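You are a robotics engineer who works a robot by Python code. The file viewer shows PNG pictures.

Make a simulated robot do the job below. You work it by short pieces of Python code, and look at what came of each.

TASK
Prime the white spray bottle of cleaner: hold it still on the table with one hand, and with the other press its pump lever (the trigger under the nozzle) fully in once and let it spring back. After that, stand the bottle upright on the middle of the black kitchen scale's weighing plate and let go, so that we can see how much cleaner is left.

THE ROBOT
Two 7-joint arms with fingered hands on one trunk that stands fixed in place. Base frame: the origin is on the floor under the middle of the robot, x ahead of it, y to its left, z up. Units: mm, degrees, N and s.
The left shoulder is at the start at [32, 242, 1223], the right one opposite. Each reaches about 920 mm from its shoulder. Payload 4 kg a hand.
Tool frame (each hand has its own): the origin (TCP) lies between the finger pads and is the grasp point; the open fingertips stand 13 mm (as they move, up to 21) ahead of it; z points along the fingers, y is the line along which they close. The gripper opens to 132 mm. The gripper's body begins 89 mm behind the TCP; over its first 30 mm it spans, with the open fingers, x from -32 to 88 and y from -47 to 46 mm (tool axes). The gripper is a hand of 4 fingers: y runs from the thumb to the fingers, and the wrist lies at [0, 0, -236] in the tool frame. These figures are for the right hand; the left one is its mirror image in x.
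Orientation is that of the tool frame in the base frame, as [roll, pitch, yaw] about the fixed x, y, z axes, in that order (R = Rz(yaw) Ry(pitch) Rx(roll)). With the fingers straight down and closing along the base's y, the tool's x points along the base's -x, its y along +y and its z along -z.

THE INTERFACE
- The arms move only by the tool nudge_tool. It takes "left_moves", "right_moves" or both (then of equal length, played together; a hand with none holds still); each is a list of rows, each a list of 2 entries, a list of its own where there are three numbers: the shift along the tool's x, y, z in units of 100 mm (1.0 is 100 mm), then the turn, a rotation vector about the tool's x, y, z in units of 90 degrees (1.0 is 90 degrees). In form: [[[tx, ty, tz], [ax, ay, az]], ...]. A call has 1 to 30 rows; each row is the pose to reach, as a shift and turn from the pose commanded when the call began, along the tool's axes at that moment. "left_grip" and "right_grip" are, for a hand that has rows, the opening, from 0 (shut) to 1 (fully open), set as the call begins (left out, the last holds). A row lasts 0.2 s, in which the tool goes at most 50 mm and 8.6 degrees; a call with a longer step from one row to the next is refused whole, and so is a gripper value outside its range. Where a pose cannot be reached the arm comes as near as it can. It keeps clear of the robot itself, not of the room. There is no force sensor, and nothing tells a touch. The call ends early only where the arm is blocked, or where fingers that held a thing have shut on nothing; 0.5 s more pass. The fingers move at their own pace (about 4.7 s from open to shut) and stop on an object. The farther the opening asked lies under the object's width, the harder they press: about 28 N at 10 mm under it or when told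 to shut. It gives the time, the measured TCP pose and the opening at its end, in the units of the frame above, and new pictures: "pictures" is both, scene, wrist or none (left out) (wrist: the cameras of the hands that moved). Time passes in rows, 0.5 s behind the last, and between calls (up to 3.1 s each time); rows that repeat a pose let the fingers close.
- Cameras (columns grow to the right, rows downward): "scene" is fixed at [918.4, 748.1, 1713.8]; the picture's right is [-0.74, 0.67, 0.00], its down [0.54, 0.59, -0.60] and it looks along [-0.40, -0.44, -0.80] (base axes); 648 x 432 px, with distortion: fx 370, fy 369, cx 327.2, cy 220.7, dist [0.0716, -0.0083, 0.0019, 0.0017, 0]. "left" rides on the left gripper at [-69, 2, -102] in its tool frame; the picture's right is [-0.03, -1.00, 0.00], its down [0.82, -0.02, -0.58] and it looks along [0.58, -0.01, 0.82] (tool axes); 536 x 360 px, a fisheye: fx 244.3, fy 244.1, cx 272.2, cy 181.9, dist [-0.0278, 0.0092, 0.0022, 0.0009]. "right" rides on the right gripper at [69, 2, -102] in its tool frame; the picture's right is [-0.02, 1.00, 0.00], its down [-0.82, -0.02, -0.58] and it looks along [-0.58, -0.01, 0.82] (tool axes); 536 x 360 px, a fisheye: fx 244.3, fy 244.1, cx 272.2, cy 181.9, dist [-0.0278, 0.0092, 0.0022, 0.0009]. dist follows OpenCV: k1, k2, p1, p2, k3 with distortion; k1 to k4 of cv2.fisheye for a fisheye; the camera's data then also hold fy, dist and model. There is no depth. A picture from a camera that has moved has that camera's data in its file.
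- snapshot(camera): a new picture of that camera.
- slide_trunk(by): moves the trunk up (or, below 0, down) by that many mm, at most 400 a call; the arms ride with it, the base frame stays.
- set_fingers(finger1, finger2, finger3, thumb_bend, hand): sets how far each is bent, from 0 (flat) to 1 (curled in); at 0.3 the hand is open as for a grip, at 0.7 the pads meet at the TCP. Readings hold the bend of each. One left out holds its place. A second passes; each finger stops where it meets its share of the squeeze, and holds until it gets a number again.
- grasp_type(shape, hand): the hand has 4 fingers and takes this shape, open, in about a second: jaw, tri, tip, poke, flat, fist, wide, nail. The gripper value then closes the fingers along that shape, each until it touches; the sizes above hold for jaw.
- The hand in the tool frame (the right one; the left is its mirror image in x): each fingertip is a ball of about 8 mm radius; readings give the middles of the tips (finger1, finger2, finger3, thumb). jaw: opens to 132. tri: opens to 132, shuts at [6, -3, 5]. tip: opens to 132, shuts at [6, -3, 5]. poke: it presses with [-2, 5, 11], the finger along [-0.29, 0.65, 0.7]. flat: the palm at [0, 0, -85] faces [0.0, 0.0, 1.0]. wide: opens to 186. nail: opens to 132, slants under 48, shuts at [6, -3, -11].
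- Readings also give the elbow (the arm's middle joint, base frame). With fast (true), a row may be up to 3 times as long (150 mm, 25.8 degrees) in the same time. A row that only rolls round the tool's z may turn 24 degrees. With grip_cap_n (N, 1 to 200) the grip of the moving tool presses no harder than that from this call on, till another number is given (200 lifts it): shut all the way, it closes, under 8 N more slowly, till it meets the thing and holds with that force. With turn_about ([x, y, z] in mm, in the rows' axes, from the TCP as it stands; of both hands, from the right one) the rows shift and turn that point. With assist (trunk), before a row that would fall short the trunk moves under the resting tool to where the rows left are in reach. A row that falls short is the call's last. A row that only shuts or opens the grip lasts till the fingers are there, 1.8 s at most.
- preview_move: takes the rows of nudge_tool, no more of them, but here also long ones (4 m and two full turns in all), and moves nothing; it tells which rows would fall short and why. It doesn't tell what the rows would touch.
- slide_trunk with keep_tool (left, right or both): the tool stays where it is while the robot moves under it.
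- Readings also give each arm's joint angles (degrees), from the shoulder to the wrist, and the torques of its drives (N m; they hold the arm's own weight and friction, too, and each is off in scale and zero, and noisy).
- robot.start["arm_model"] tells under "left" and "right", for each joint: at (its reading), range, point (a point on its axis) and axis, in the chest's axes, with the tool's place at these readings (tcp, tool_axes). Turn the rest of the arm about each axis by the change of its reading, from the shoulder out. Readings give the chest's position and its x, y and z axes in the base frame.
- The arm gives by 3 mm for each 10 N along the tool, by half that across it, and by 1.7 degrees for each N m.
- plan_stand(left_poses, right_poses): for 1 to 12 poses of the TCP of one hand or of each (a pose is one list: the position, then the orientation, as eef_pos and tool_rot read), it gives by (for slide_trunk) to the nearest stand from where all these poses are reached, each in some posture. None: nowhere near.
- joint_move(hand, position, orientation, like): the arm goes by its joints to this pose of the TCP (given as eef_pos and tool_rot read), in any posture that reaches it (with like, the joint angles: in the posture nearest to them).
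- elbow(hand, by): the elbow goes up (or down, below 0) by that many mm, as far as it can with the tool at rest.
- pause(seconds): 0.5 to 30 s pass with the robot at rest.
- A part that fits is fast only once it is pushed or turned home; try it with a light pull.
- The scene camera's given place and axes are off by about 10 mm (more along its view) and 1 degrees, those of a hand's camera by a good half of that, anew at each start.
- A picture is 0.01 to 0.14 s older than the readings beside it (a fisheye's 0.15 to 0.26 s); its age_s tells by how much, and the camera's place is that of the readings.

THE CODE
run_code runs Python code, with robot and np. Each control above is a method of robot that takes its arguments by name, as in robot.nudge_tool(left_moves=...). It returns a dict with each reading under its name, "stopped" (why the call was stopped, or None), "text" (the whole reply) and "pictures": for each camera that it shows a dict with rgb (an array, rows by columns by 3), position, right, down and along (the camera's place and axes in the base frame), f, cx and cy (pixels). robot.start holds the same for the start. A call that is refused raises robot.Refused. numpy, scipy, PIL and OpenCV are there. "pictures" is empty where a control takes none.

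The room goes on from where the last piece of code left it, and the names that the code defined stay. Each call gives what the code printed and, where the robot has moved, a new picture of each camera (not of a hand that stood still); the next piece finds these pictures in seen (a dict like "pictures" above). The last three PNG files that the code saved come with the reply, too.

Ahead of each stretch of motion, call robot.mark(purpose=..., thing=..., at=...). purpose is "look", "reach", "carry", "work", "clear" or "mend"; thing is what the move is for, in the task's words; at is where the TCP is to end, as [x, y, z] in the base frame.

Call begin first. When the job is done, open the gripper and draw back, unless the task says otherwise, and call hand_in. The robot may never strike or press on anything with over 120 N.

Request:
begin()

```text
The code runs in /workdir/runs/start0.
time: 0.0
left_eef_pos: [425.0, 469.3, 1143.9]
left_tool_rot: [-179.9, 0.0, -180.0]
left_finger_gap: 132.1
left_shape: jaw
left_bend: [0.3, 0.3, 0.3, 0.3]
left_fingertips: [[-18.5, 73.4, 5.2], [18.1, 74.1, 5.1], [17.6, -73.4, 5.7], [-18.5, -73.4, 4.7]]
left_joint angles: [-14.9, 115.9, 23.8, 101.0, -65.1, 89.4, -69.9]
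left_joint torques: [13.81, 16.58, 5.7, -2.95, -0.01, -0.1, 0.05]
left_elbow: [107.5, 555.1, 1374.0]
right_eef_pos: [399.4, 2.5, 1210.5]
right_tool_rot: [180.0, -0.1, 180.0]
right_finger_gap: 131.7
right_shape: jaw
right_bend: [0.3, 0.3, 0.3, 0.3]
right_fingertips: [[17.5, 73.6, 5.7], [-18.5, 73.4, 5.1], [-17.9, -73.9, 5.3], [17.6, -73.5, 4.0]]
right_joint angles: [104.3, 12.5, -65.8, 97.7, 106.1, -114.3, 1.1]
right_joint torques: [18.82, 0.84, 8.33, -1.0, -0.09, 0.08, 0.09]
right_elbow: [374.9, -291.1, 1305.9]
trunk travel left (down, up): [-449.0, 306.0]
chest position: [13.5, 0.4, 1221.7]
chest axes: [[0.9988, 0.0, -0.0485], [0.0, 1.0, -0.0001], [0.0485, 0.0001, 0.9988]]
at 0 s; pictures: scene, right, left
```

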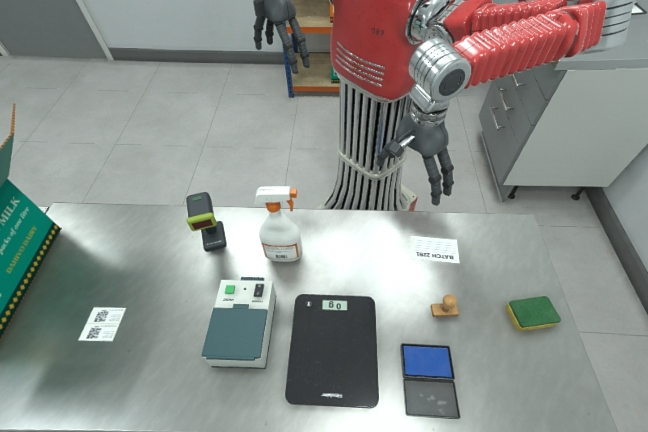

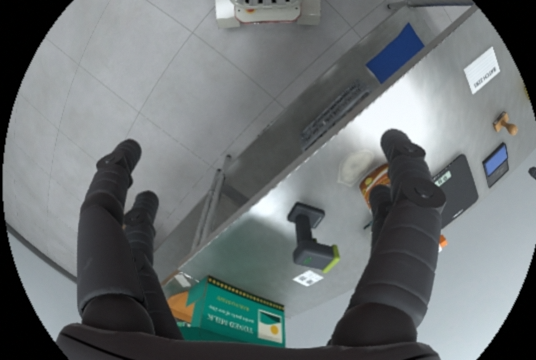

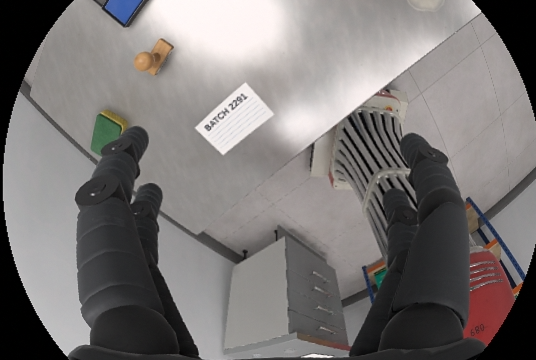

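```python
from PIL import Image
import cv2, json
s=robot.start
for k,v in s.items():
    if k not in('pictures','text'): print(k,v)
for c,p in s['pictures'].items():
    print(c,{k:v for k,v in p.items() if k!='rgb'})
def crop(p,box,sc,name):
    im=Image.fromarray(p['rgb'] if isinstance(p,dict) else p).crop(box)
    im=im.resize((im.width*sc,im.height*sc),Image.BICUBIC); im.save(name)
crop(s['pictures']['scene'],(220,160,340,280),8,'a.png')
crop(s['pictures']['right'],(300,80,536,300),4,'b.png')
crop(s['pictures']['scene'],(160,160,480,432),3,'c.png')
```

```text
stopped None
time 0.0
left_eef_pos [425.0, 469.3, 1143.9]
left_tool_rot [-179.9, 0.0, -180.0]
left_finger_gap 132.1
left_shape jaw
left_bend [0.3, 0.3, 0.3, 0.3]
left_fingertips [[-18.5, 73.4, 5.2], [18.1, 74.1, 5.1], [17.6, -73.4, 5.7], [-18.5, -73.4, 4.7]]
left_joint angles [-14.9, 115.9, 23.8, 101.0, -65.1, 89.4, -69.9]
left_joint torques [13.81, 16.58, 5.7, -2.95, -0.01, -0.1, 0.05]
left_elbow [107.5, 555.1, 1374.0]
right_eef_pos [399.4, 2.5, 1210.5]
right_tool_rot [180.0, -0.1, 180.0]
right_finger_gap 131.7
right_shape jaw
right_bend [0.3, 0.3, 0.3, 0.3]
right_fingertips [[17.5, 73.6, 5.7], [-18.5, 73.4, 5.1], [-17.9, -73.9, 5.3], [17.6, -73.5, 4.0]]
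right_joint angles [104.3, 12.5, -65.8, 97.7, 106.1, -114.3, 1.1]
right_joint torques [18.82, 0.84, 8.33, -1.0, -0.09, 0.08, 0.09]
right_elbow [374.9, -291.1, 1305.9]
trunk travel left (down, up) [-449.0, 306.0]
chest position [13.5, 0.4, 1221.7]
chest axes [[0.9988, 0.0, -0.0485], [0.0, 1.0, -0.0001], [0.0485, 0.0001, 0.9988]]
arm_model {'left': {'at': [-14.85, 115.85, 23.82, 100.98, -65.08, 89.4, -69.85], 'range': [[-66.0, 170.0], [-23.0, 147.0], [-147.0, 147.0], [2.0, 144.0], [-164.0, 164.0], [-115.0, 115.0], [-172.0, 172.0]], 'point': [[19.0, 170.3, 1.5], [19.0, 242.3, 1.5], [30.8, 337.8, 46.2], [88.5, 555.1, 154.2], [195.6, 545.3, 171.3], [403.9, 468.9, 179.1], [406.6, 468.9, 124.2]], 'axis': [[0.0, -1.0, -0.0001], [0.9668, 0.0, -0.2556], [-0.1114, -0.8999, -0.4216], [0.18, 0.399, -0.8991], [-0.9382, 0.3442, -0.0351], [0.3439, 0.9389, 0.0167], [-0.0485, -0.0001, 0.9988]], 'slides': [False, False, False, False, False, False, False], 'tcp': [415.3, 469.0, -57.0], 'tool_axes': [[-0.9988, -0.0002, -0.0485], [-0.0002, 1.0, 0.0], [0.0485, 0.0001, -0.9988]]}, 'right': {'at': [104.28, 12.46, -65.77, 97.65, 106.13, -114.29, 1.09], 'range': [[-66.0, 170.0], [-23.0, 147.0], [-147.0, 147.0], [2.0, 144.0], [-164.0, 164.0], [-115.0, 115.0], [-172.0, 172.0]], 'point': [[19.0, -170.5, 1.5], [19.0, -242.5, 1.5], [119.3, -265.4, 27.1], [356.3, -291.3, 100.6], [381.6, -199.1, 152.7], [373.3, 3.1, 243.8], [375.9, 3.2, 188.8]], 'axis': [[0.0, -1.0, -0.0001], [0.2474, 0.0001, -0.9689], [0.9461, -0.2159, 0.2416], [-0.3115, -0.4008, 0.8616], [-0.0376, 0.9112, 0.4103], [0.9987, 0.0197, 0.0478], [0.0478, 0.0003, -0.9989]], 'slides': [False, False, False, False, False, False, False], 'tcp': [384.6, 3.2, 7.7], 'tool_axes': [[-0.9989, -0.0008, -0.0478], [-0.0008, 1.0, 0.0002], [0.0478, 0.0003,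 -0.9989]]}}
scene {'position': array([ 918.4,  748.1, 1713.8]), 'right': array([-0.7407,  0.6718,  0.    ]), 'down': array([ 0.5393,  0.5946, -0.5963]), 'along': array([-0.4006, -0.4417, -0.8028]), 'f': 370.0, 'cx': 327.2, 'cy': 220.7, 'fy': 369.0, 'dist': array([ 0.0716, -0.0083,  0.0019,  0.0017,  0.    ]), 'model': 'radial', 'age_s': 0.082}
right {'position': array([ 330.4,    3.9, 1312.4]), 'right': array([ 2.390e-02,  9.997e-01, -1.000e-04]), 'down': array([ 0.8168, -0.0194,  0.5766]), 'along': array([ 0.5764, -0.0139, -0.8171]), 'f': 244.3, 'cx': 272.2, 'cy': 181.9, 'fy': 244.1, 'dist': array([-0.0278,  0.0092,  0.0022,  0.0009]), 'model': 'fisheye', 'age_s': 0.193}
left {'position': array([ 494.2,  471.9, 1245.5]), 'right': array([ 2.700e-02, -9.997e-01, -5.000e-04]), 'down': array([-0.8153, -0.0223,  0.5786]), 'along': array([-0.5784, -0.0152, -0.8156]), 'f': 244.3, 'cx': 272.2, 'cy': 181.9, 'fy': 244.1, 'dist': array([-0.0278,  0.0092,  0.0022,  0.0009]), 'model': 'fisheye', 'age_s': 0.187}
at 0 s; pictures: a.png, b.png, c.png
```

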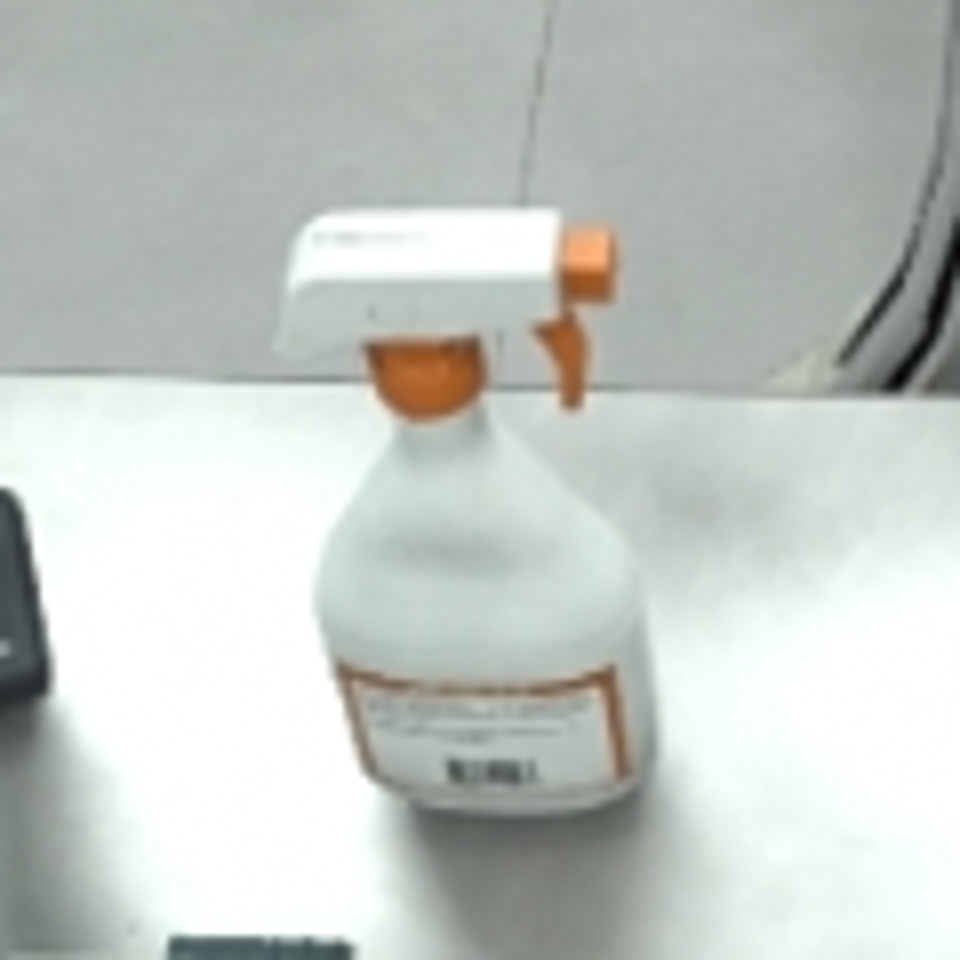

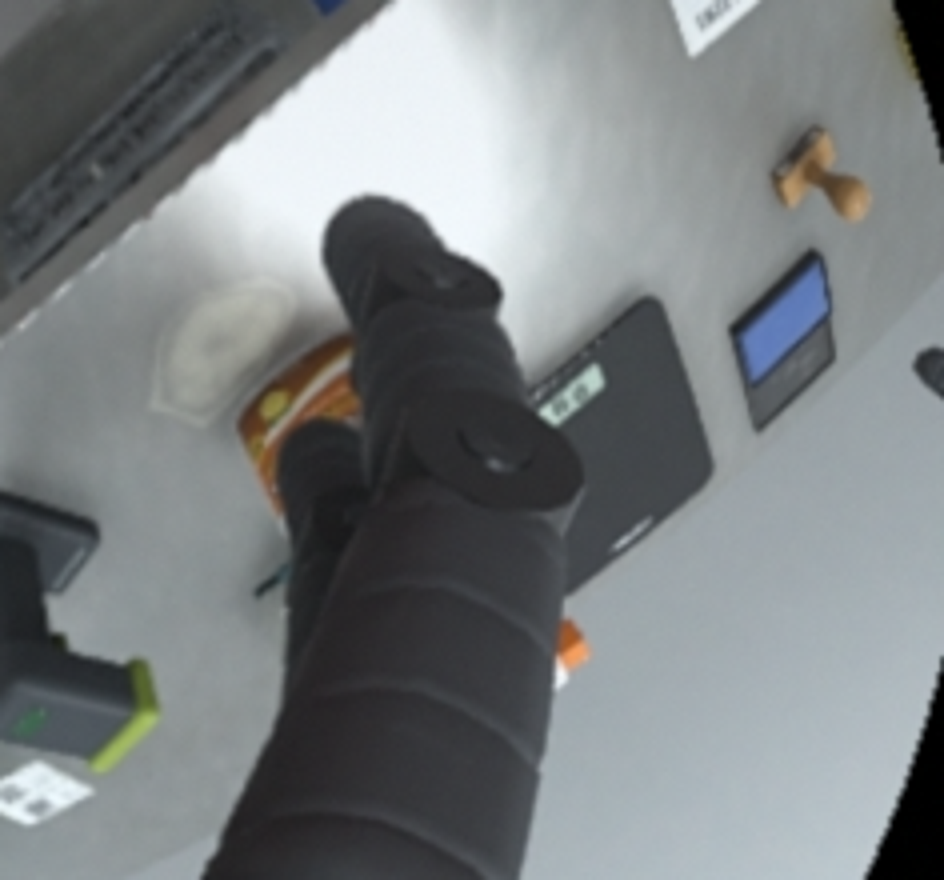

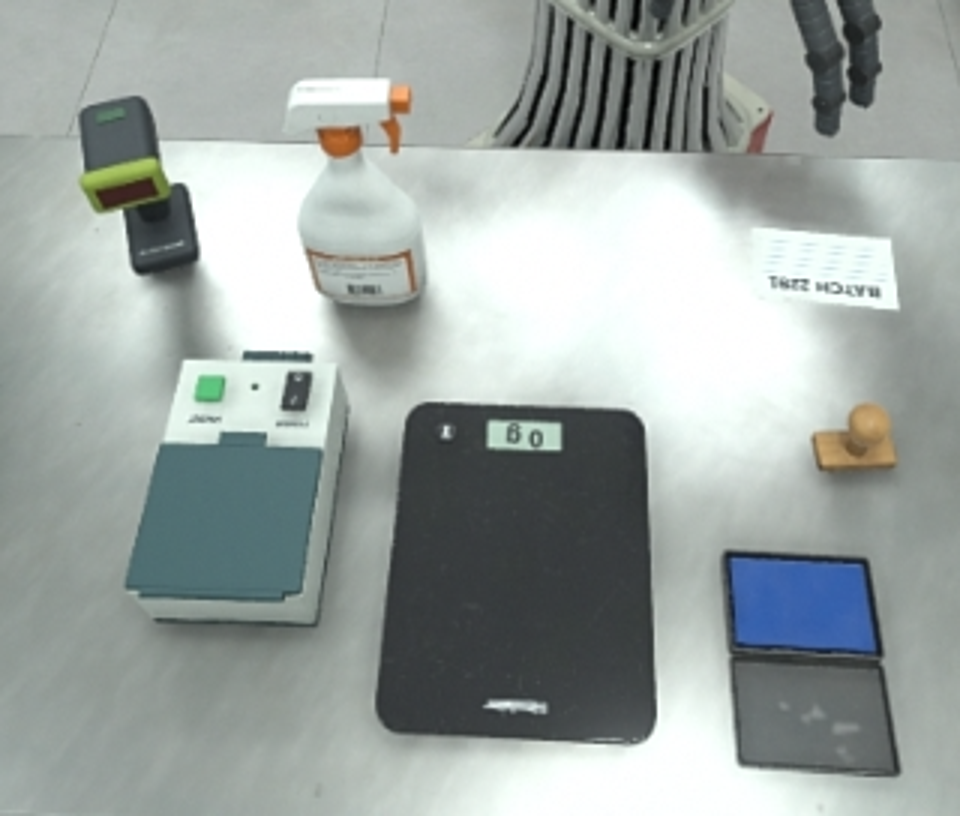

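```python
from scipy.spatial.transform import Rotation as Rot
def K(p): return np.array([[p['f'],0,p['cx']],[0,p['fy'],p['cy']],[0,0,1.]])
def Rc(p): return np.array([p['right'],p['down'],p['along']]).T
def ray(p,u,v):
    pt=np.array([[[u,v]]],float)
    if p['model']=='fisheye': n=cv2.fisheye.undistortPoints(pt,K(p),np.array(p['dist'],float))[0,0]
    else: n=cv2.undistortPoints(pt,K(p),np.array(p['dist'],float))[0,0]
    d=Rc(p)@np.array([n[0],n[1],1]); return np.array(p['position'],float),d/np.linalg.norm(d)
def proj(p,P):
    P=np.atleast_2d(np.array(P,float)); q=(P-p['position'])@Rc(p)
    if p['model']=='fisheye':
        r=np.hypot(q[:,0],q[:,1]); th=np.arctan2(r,q[:,2]); k=p['dist']
        td=th*(1+k[0]*th**2+k[1]*th**4+k[2]*th**6+k[3]*th**8)
        return np.c_[p['cx']+p['f']*td*q[:,0]/r, p['cy']+p['fy']*td*q[:,1]/r]
    return cv2.projectPoints(q,np.zeros(3),np.zeros(3),K(p),np.array(p['dist'],float))[0][:,0]
def onz(p,u,v,z):
    o,d=ray(p,u,v); return o+d*(z-o[2])/d[2]
def tri(*obs):
    A=np.zeros((3,3));b=np.zeros(3);rs=[]
    for p,u,v in obs:
        o,d=ray(p,u,v);M=np.eye(3)-np.outer(d,d);A+=M;b+=M@o;rs.append((o,M))
    X=np.linalg.solve(A,b); return X.round(1),[round(float(np.linalg.norm(M@(X-o))),1) for o,M in rs]
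def gcrop(p,box,sc,name,step=10,pts=None):
    from PIL import ImageDraw
    im=Image.fromarray(p['rgb'] if isinstance(p,dict) else p).crop(box)
    im=im.resize((im.width*sc,im.height*sc),Image.BICUBIC); d=ImageDraw.Draw(im)
    for u in range((box[0]//step+1)*step,box[2],step):
        x=(u-box[0]+.5)*sc; d.line([(x,0),(x,8)],fill=(255,0,0)); d.text((x+2,8),str(u),fill=(255,0,0))
        for v in range((box[1]//step+1)*step,box[3],step):
            y=(v-box[1]+.5)*sc; d.ellipse([x-1,y-1,x+1,y+1],fill=(255,0,0))
    for v in range((box[1]//step+1)*step,box[3],step):
        y=(v-box[1]+.5)*sc; d.line([(0,y),(8,y)],fill=(255,0,0)); d.text((10,y-5),str(v),fill=(255,0,0))
    if pts is not None:
        for u,v in pts:
            x=(u-box[0]+.5)*sc;y=(v-box[1]+.5)*sc; d.ellipse([x-2,y-2,x+2,y+2],fill=(0,80,255))
    im.save(name)
P0=s['pictures']
gcrop(P0['scene'],(390,220,570,430),5,'a.png')
gcrop(P0['left'],(80,0,290,170),5,'b.png')
gcrop(P0['right'],(420,30,536,230),6,'c.png')
```

```text
at 0 s; pictures: a.png, b.png, c.png
```

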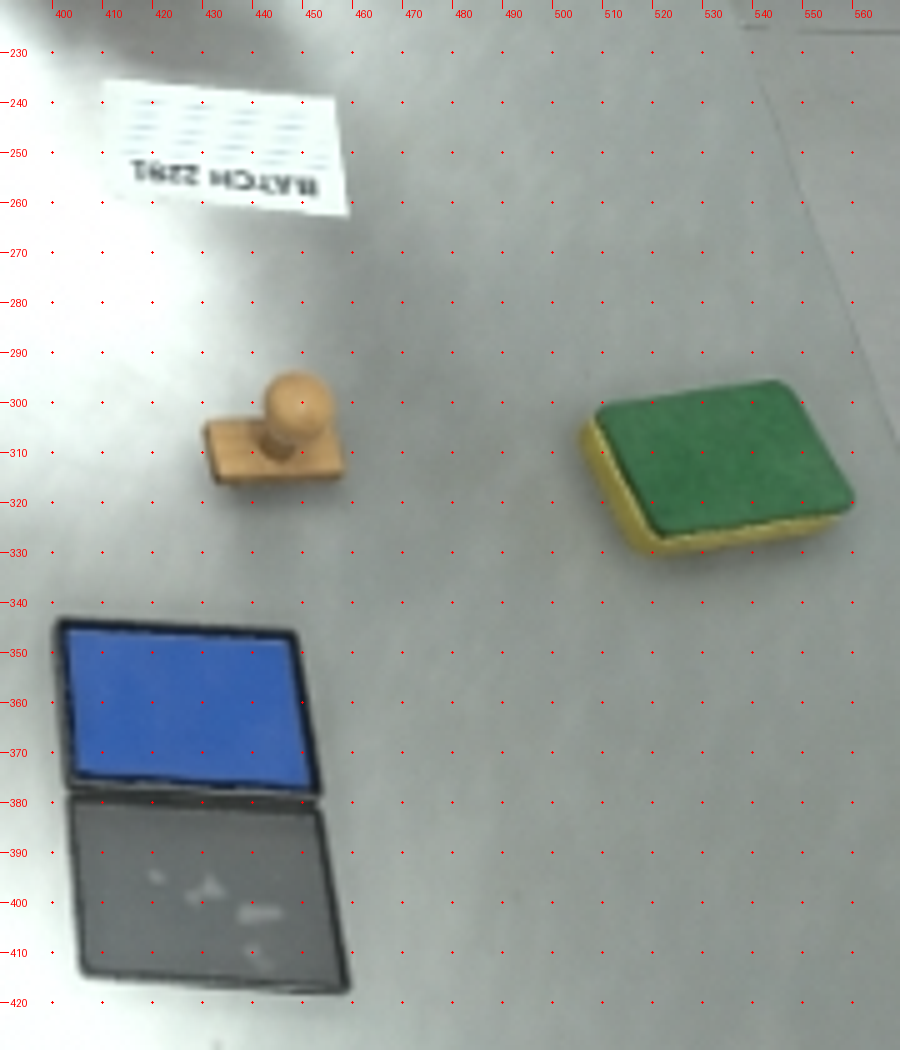

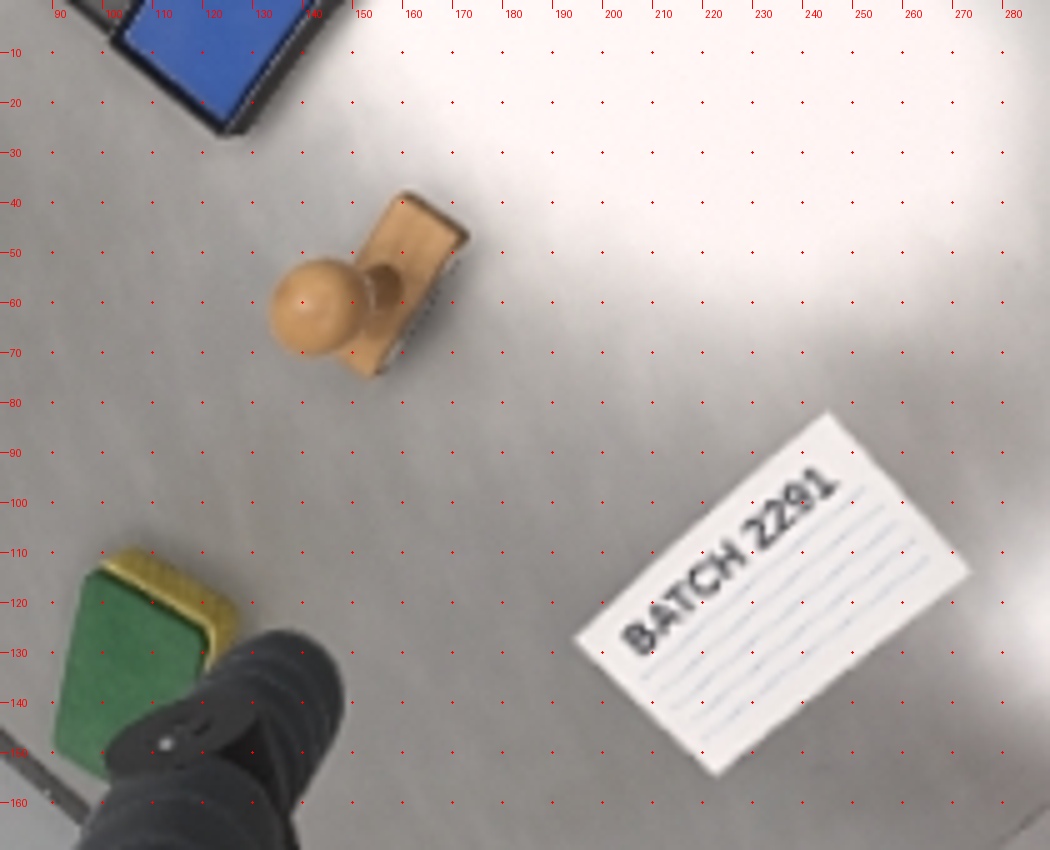

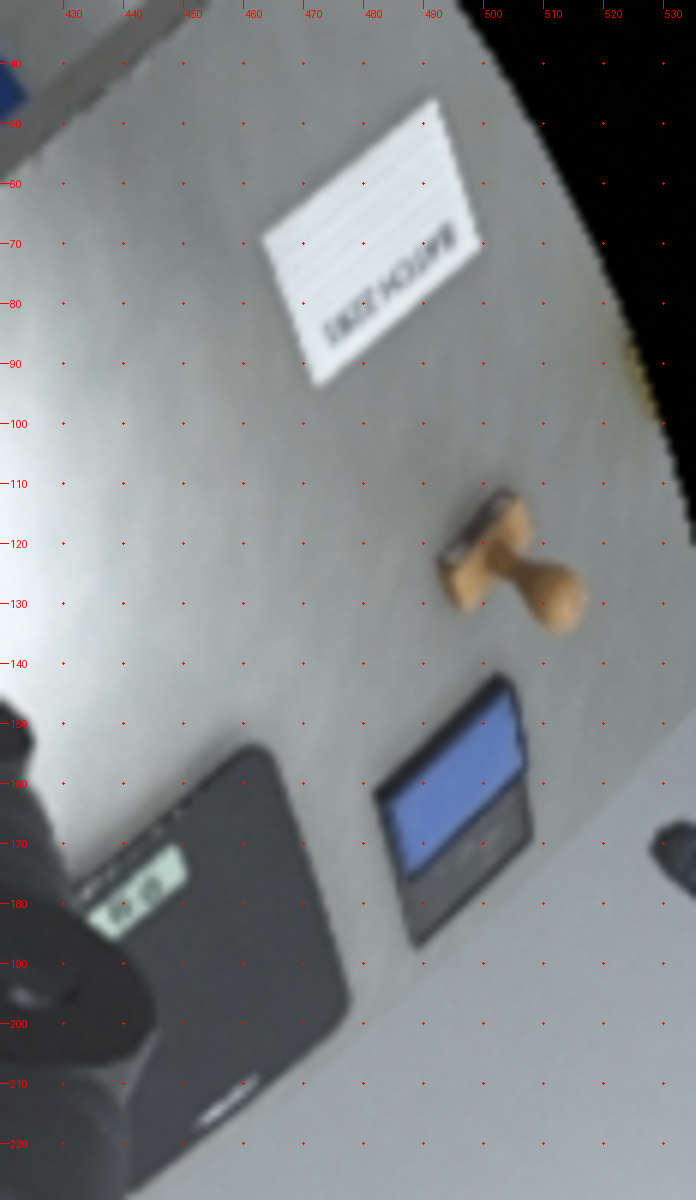

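```python
S,L,R=P0['scene'],P0['left'],P0['right']
corr={
'B_top':((459.3,262.5),(194,127.3),(499.8,70.5)),
'B_bot':((456.5,239),(222.7,155),(492,45.5)),
'1_bot':((410,235.5),(273.8,114),(463,69)),
'1_top':(None,(245,81.7),(472,94)),
'knob':((449.3,300.7),(142.8,61),(512,129.5)),
'blue':((448,347.3),(124.3,23.3),(503.5,144.5)),
}
for k,(a,b,c) in corr.items():
    obs=[(p,*x) for p,x in zip((S,L,R),(a,b,c)) if x]
    print(k,tri(*obs),'LR',tri(*obs[-2:]), 'SL',tri(*obs[:2]),'SR',tri(obs[0],obs[-1]))
gcrop(S,(240,175,320,275),10,'a.png')
gcrop(R,(270,120,460,300),5,'b.png')
gcrop(L,(380,0,500,60),8,'c.png')
```

```text
B_top (array([320.7, 609.5, 835.4]), [8.3, 5.4, 6.7]) LR (array([321.9, 616.3, 824.1]), [2.2, 2.2]) SL (array([327.7, 609.8, 853.4]), [4.3, 4.3]) SR (array([318.5, 606.4, 835.7]), [6.8, 6.8])
B_bot (array([262. , 558.7, 834.2]), [8.1, 4.3, 7.3]) LR (array([263. , 562.7, 825.7]), [3.3, 3.3]) SL (array([270. , 560.4, 852. ]), [3.9, 3.9]) SR (array([261. , 555.8, 835. ]), [7.2, 7.2])
1_bot (array([347.4, 462.3, 832.5]), [7.7, 3.4, 7.3]) LR (array([349.8, 464.1, 825.4]), [3.3, 3.3]) SL (array([354.7, 467.4, 854.2]), [2.5, 2.5]) SR (array([346.6, 460. , 833.6]), [7.2, 7.2])
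1_top (array([408.6, 515.8, 824.7]), [2.4, 2.4]) LR (array([408.6, 515.8, 824.7]), [2.4, 2.4]) SL (array([408.6, 515.8, 824.7]), [2.4, 2.4]) SR (array([408.6, 515.8, 824.7]), [2.4, 2.4])
knob (array([463.6, 663.6, 896.1]), [7.0, 4.6, 7.2]) LR (array([467.5, 673.7, 883.4]), [2.5, 2.5]) SL (array([464.9, 663.6, 907.5]), [2.9, 2.9]) SR (array([461.5, 661.2, 894.6]), [6.5, 6.5])
blue (array([534.2, 723.4, 846.9]), [9.4, 6.0, 8.7]) LR (array([542.7, 740. , 827. ]), [1.3, 1.3]) SL (array([534.4, 723. , 860.4]), [4.7, 4.7]) SR (array([530.9, 721.7, 844.1]), [8.2, 8.2])
at 0 s; pictures: a.png, b.png, c.png
```

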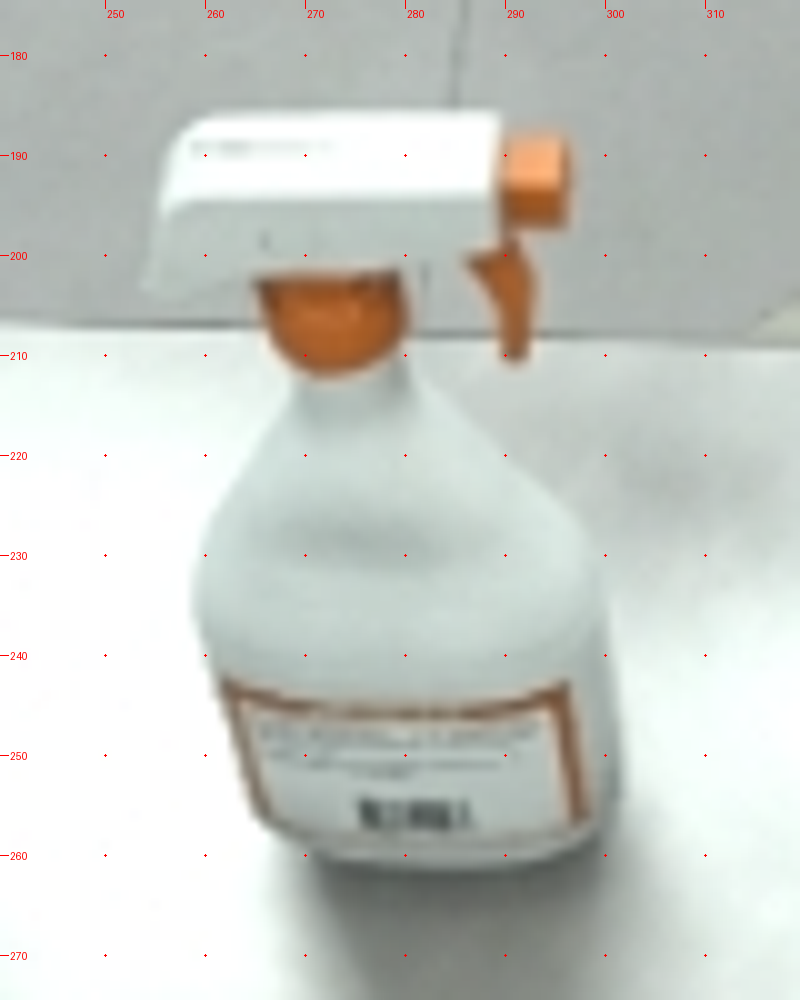

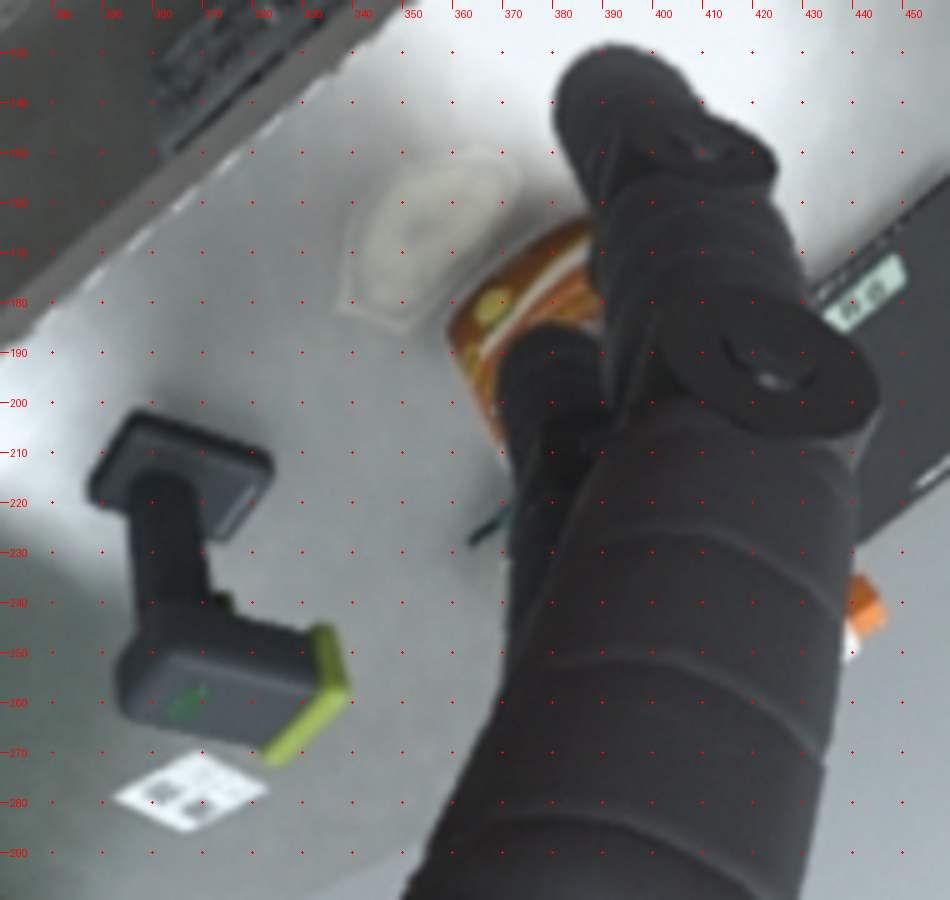

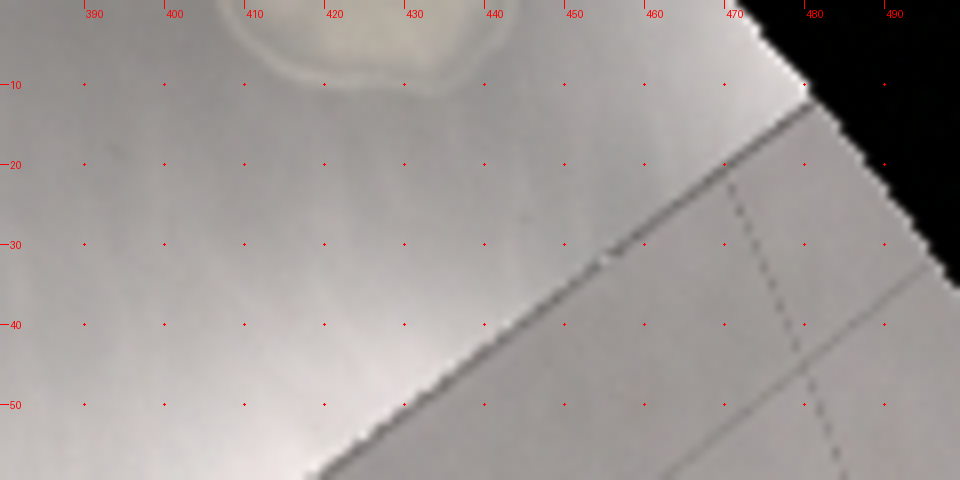

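```python
def Rm(rpy): return Rot.from_euler('xyz',rpy,degrees=True).as_matrix()
def tipsW(r,h): return np.array(r[h+'_eef_pos'])+np.array(r[h+'_fingertips'])@Rm(r[h+'_tool_rot']).T
print('nozzle',tri((S,296,188.3),(R,447,243)))
for n,uv in dict(base=(283,251),bl=(265,256),br=(301,254),sc1=(295,294),sc2=(375,297),sc3=(379,408),sc4=(285,404),scanner=(214,237),pr1=(221,280),pr2=(274,282),edge1=(60,203),edge2=(530,213)).items():
    print(n,onz(S,*uv,835).round())
pl=proj(S,tipsW(s,'left'));pr=proj(S,tipsW(s,'right'))
print(pl,pr)
gcrop(S,(365,120,470,215),9,'a.png',pts=pl)
gcrop(S,(240,0,325,85),10,'b.png',pts=pr)
im=[]
gcrop(R,(90,110,450,240),3,'c1.png',step=20,pts=proj(R,tipsW(s,'right')))
gcrop(L,(90,110,450,240),3,'c2.png',step=20,pts=proj(L,tipsW(s,'left')))
Image.fromarray(np.vstack([np.array(Image.open('c1.png')),np.array(Image.open('c2.png'))])).save('c.png')
import os; os.remove('c1.png'); os.remove('c2.png')
```

```text
nozzle (array([ 608.4,  298.2, 1104.6]), [4.1, 4.1])
base [642. 260. 835.]
bl [688. 239. 835.]
br [611. 301. 835.]
sc1 [699. 383. 835.]
sc2 [553. 527. 835.]
sc3 [731. 705. 835.]
sc4 [874. 565. 835.]
scanner [758.  91. 835.]
pr1 [817. 221. 835.]
pr2 [718. 320. 835.]
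edge1 [1024. -320.  835.]
edge2 [ 19. 643. 835.]
[[434.46482355 203.1324929 ]
 [446.20984976 193.92795945]
 [391.34728998 156.81902304]
 [380.17891253 164.32935318]] [[305.34697352  64.63938583]
 [293.93452469  69.98364085]
 [257.9769322   45.65134901]
 [269.01631487  40.40673824]]
at 0 s; pictures: a.png, b.png, c.png
```

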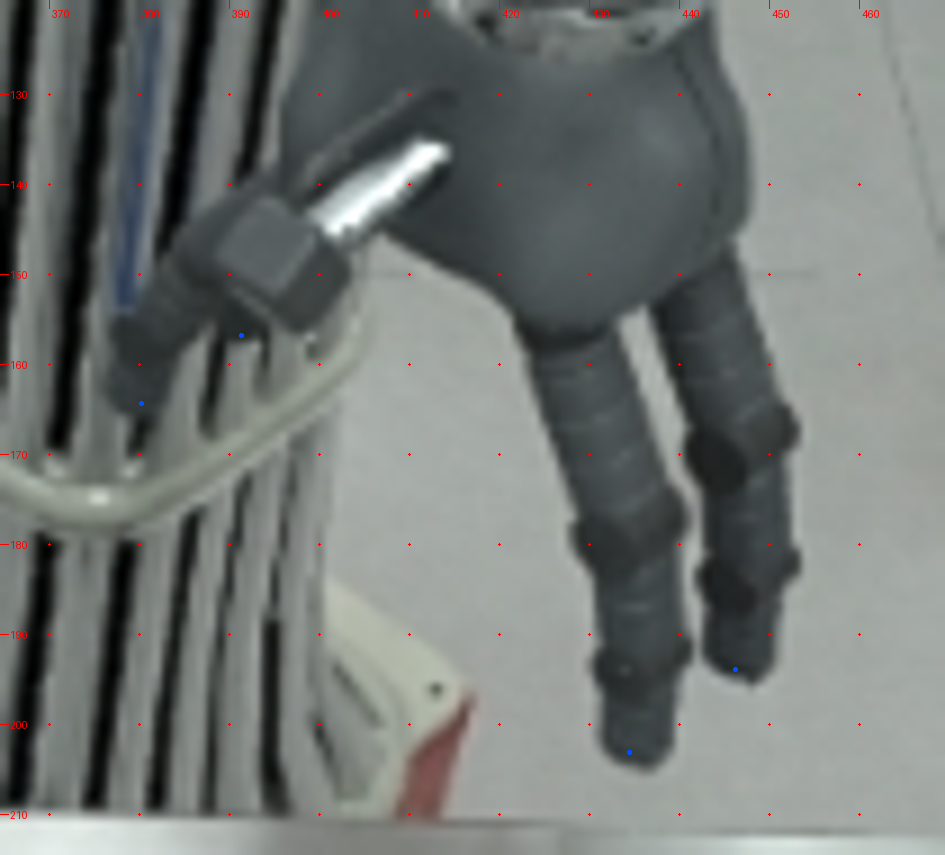

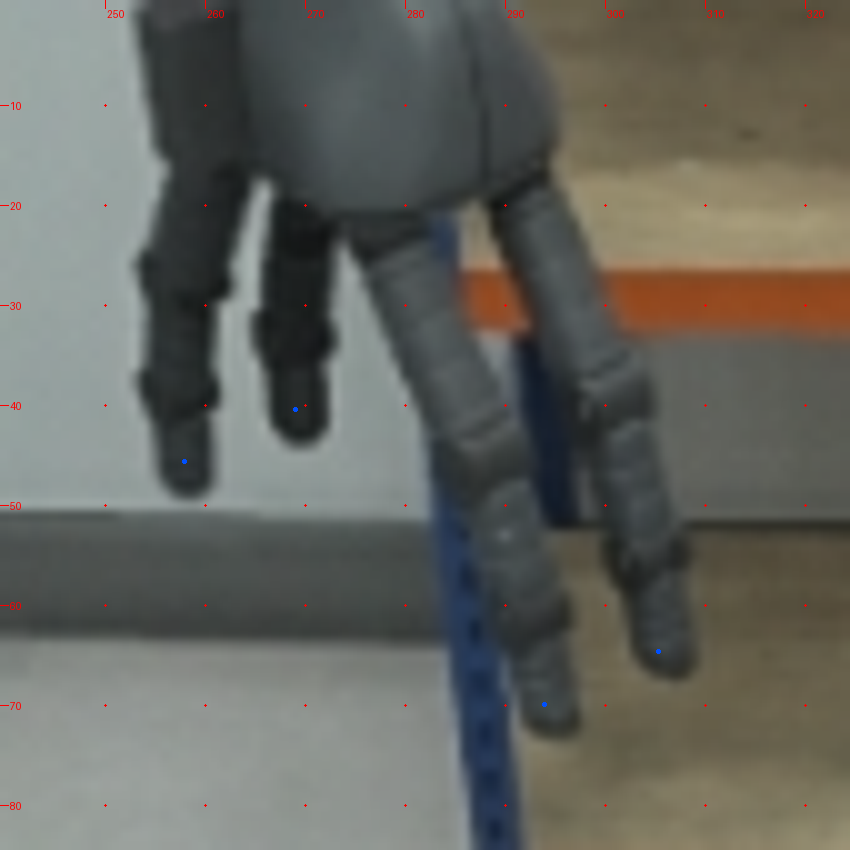

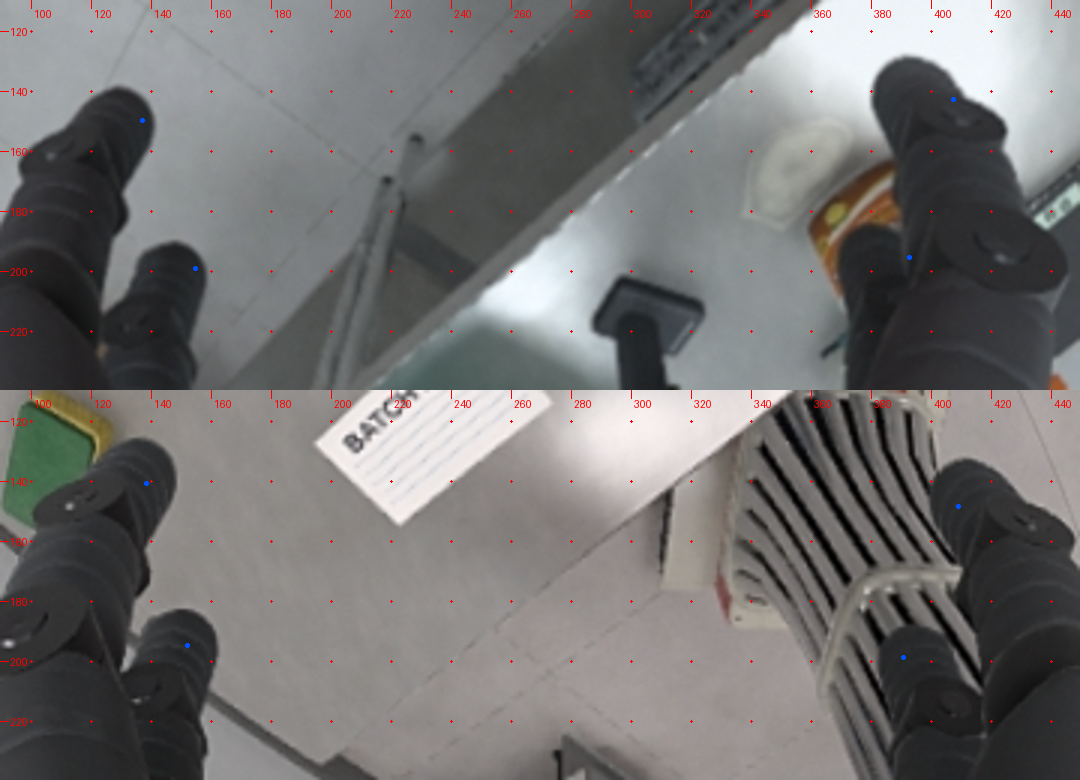

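```python
def multi(items,name,cols=2):
    ims=[]
    for it in items:
        gcrop(it[0],it[1],it[2],'/tmp/_t.png',step=it[4] if len(it)>4 else 10,pts=it[3] if len(it)>3 else None); ims.append(Image.open('/tmp/_t.png').copy())
    w=max(i.width for i in ims);h=max(i.height for i in ims);rows=(len(ims)+cols-1)//cols
    o=Image.new('RGB',(w*cols,h*rows))
    for k,i in enumerate(ims): o.paste(i,((k%cols)*w,(k//cols)*h))
    o.save(name)
def around(u,v,r=30): return (int(u-r),int(v-r),int(u+r),int(v+r))
multi([(R,around(*q),8) for q in [(393,141),(380,196),(147,201),(129,151)]],'a.png')
multi([(L,around(*q),8) for q in [(136,138),(150,194),(394,199),(412,145)]],'b.png')
multi([(S,(70,295,135,350),8),(R,(285,255,345,300),8),(S,(175,185,235,255),8),(R,(280,195,345,265),8)],'c.png')
```

```text
at 0 s; pictures: b.png, _t.png, c.png
```

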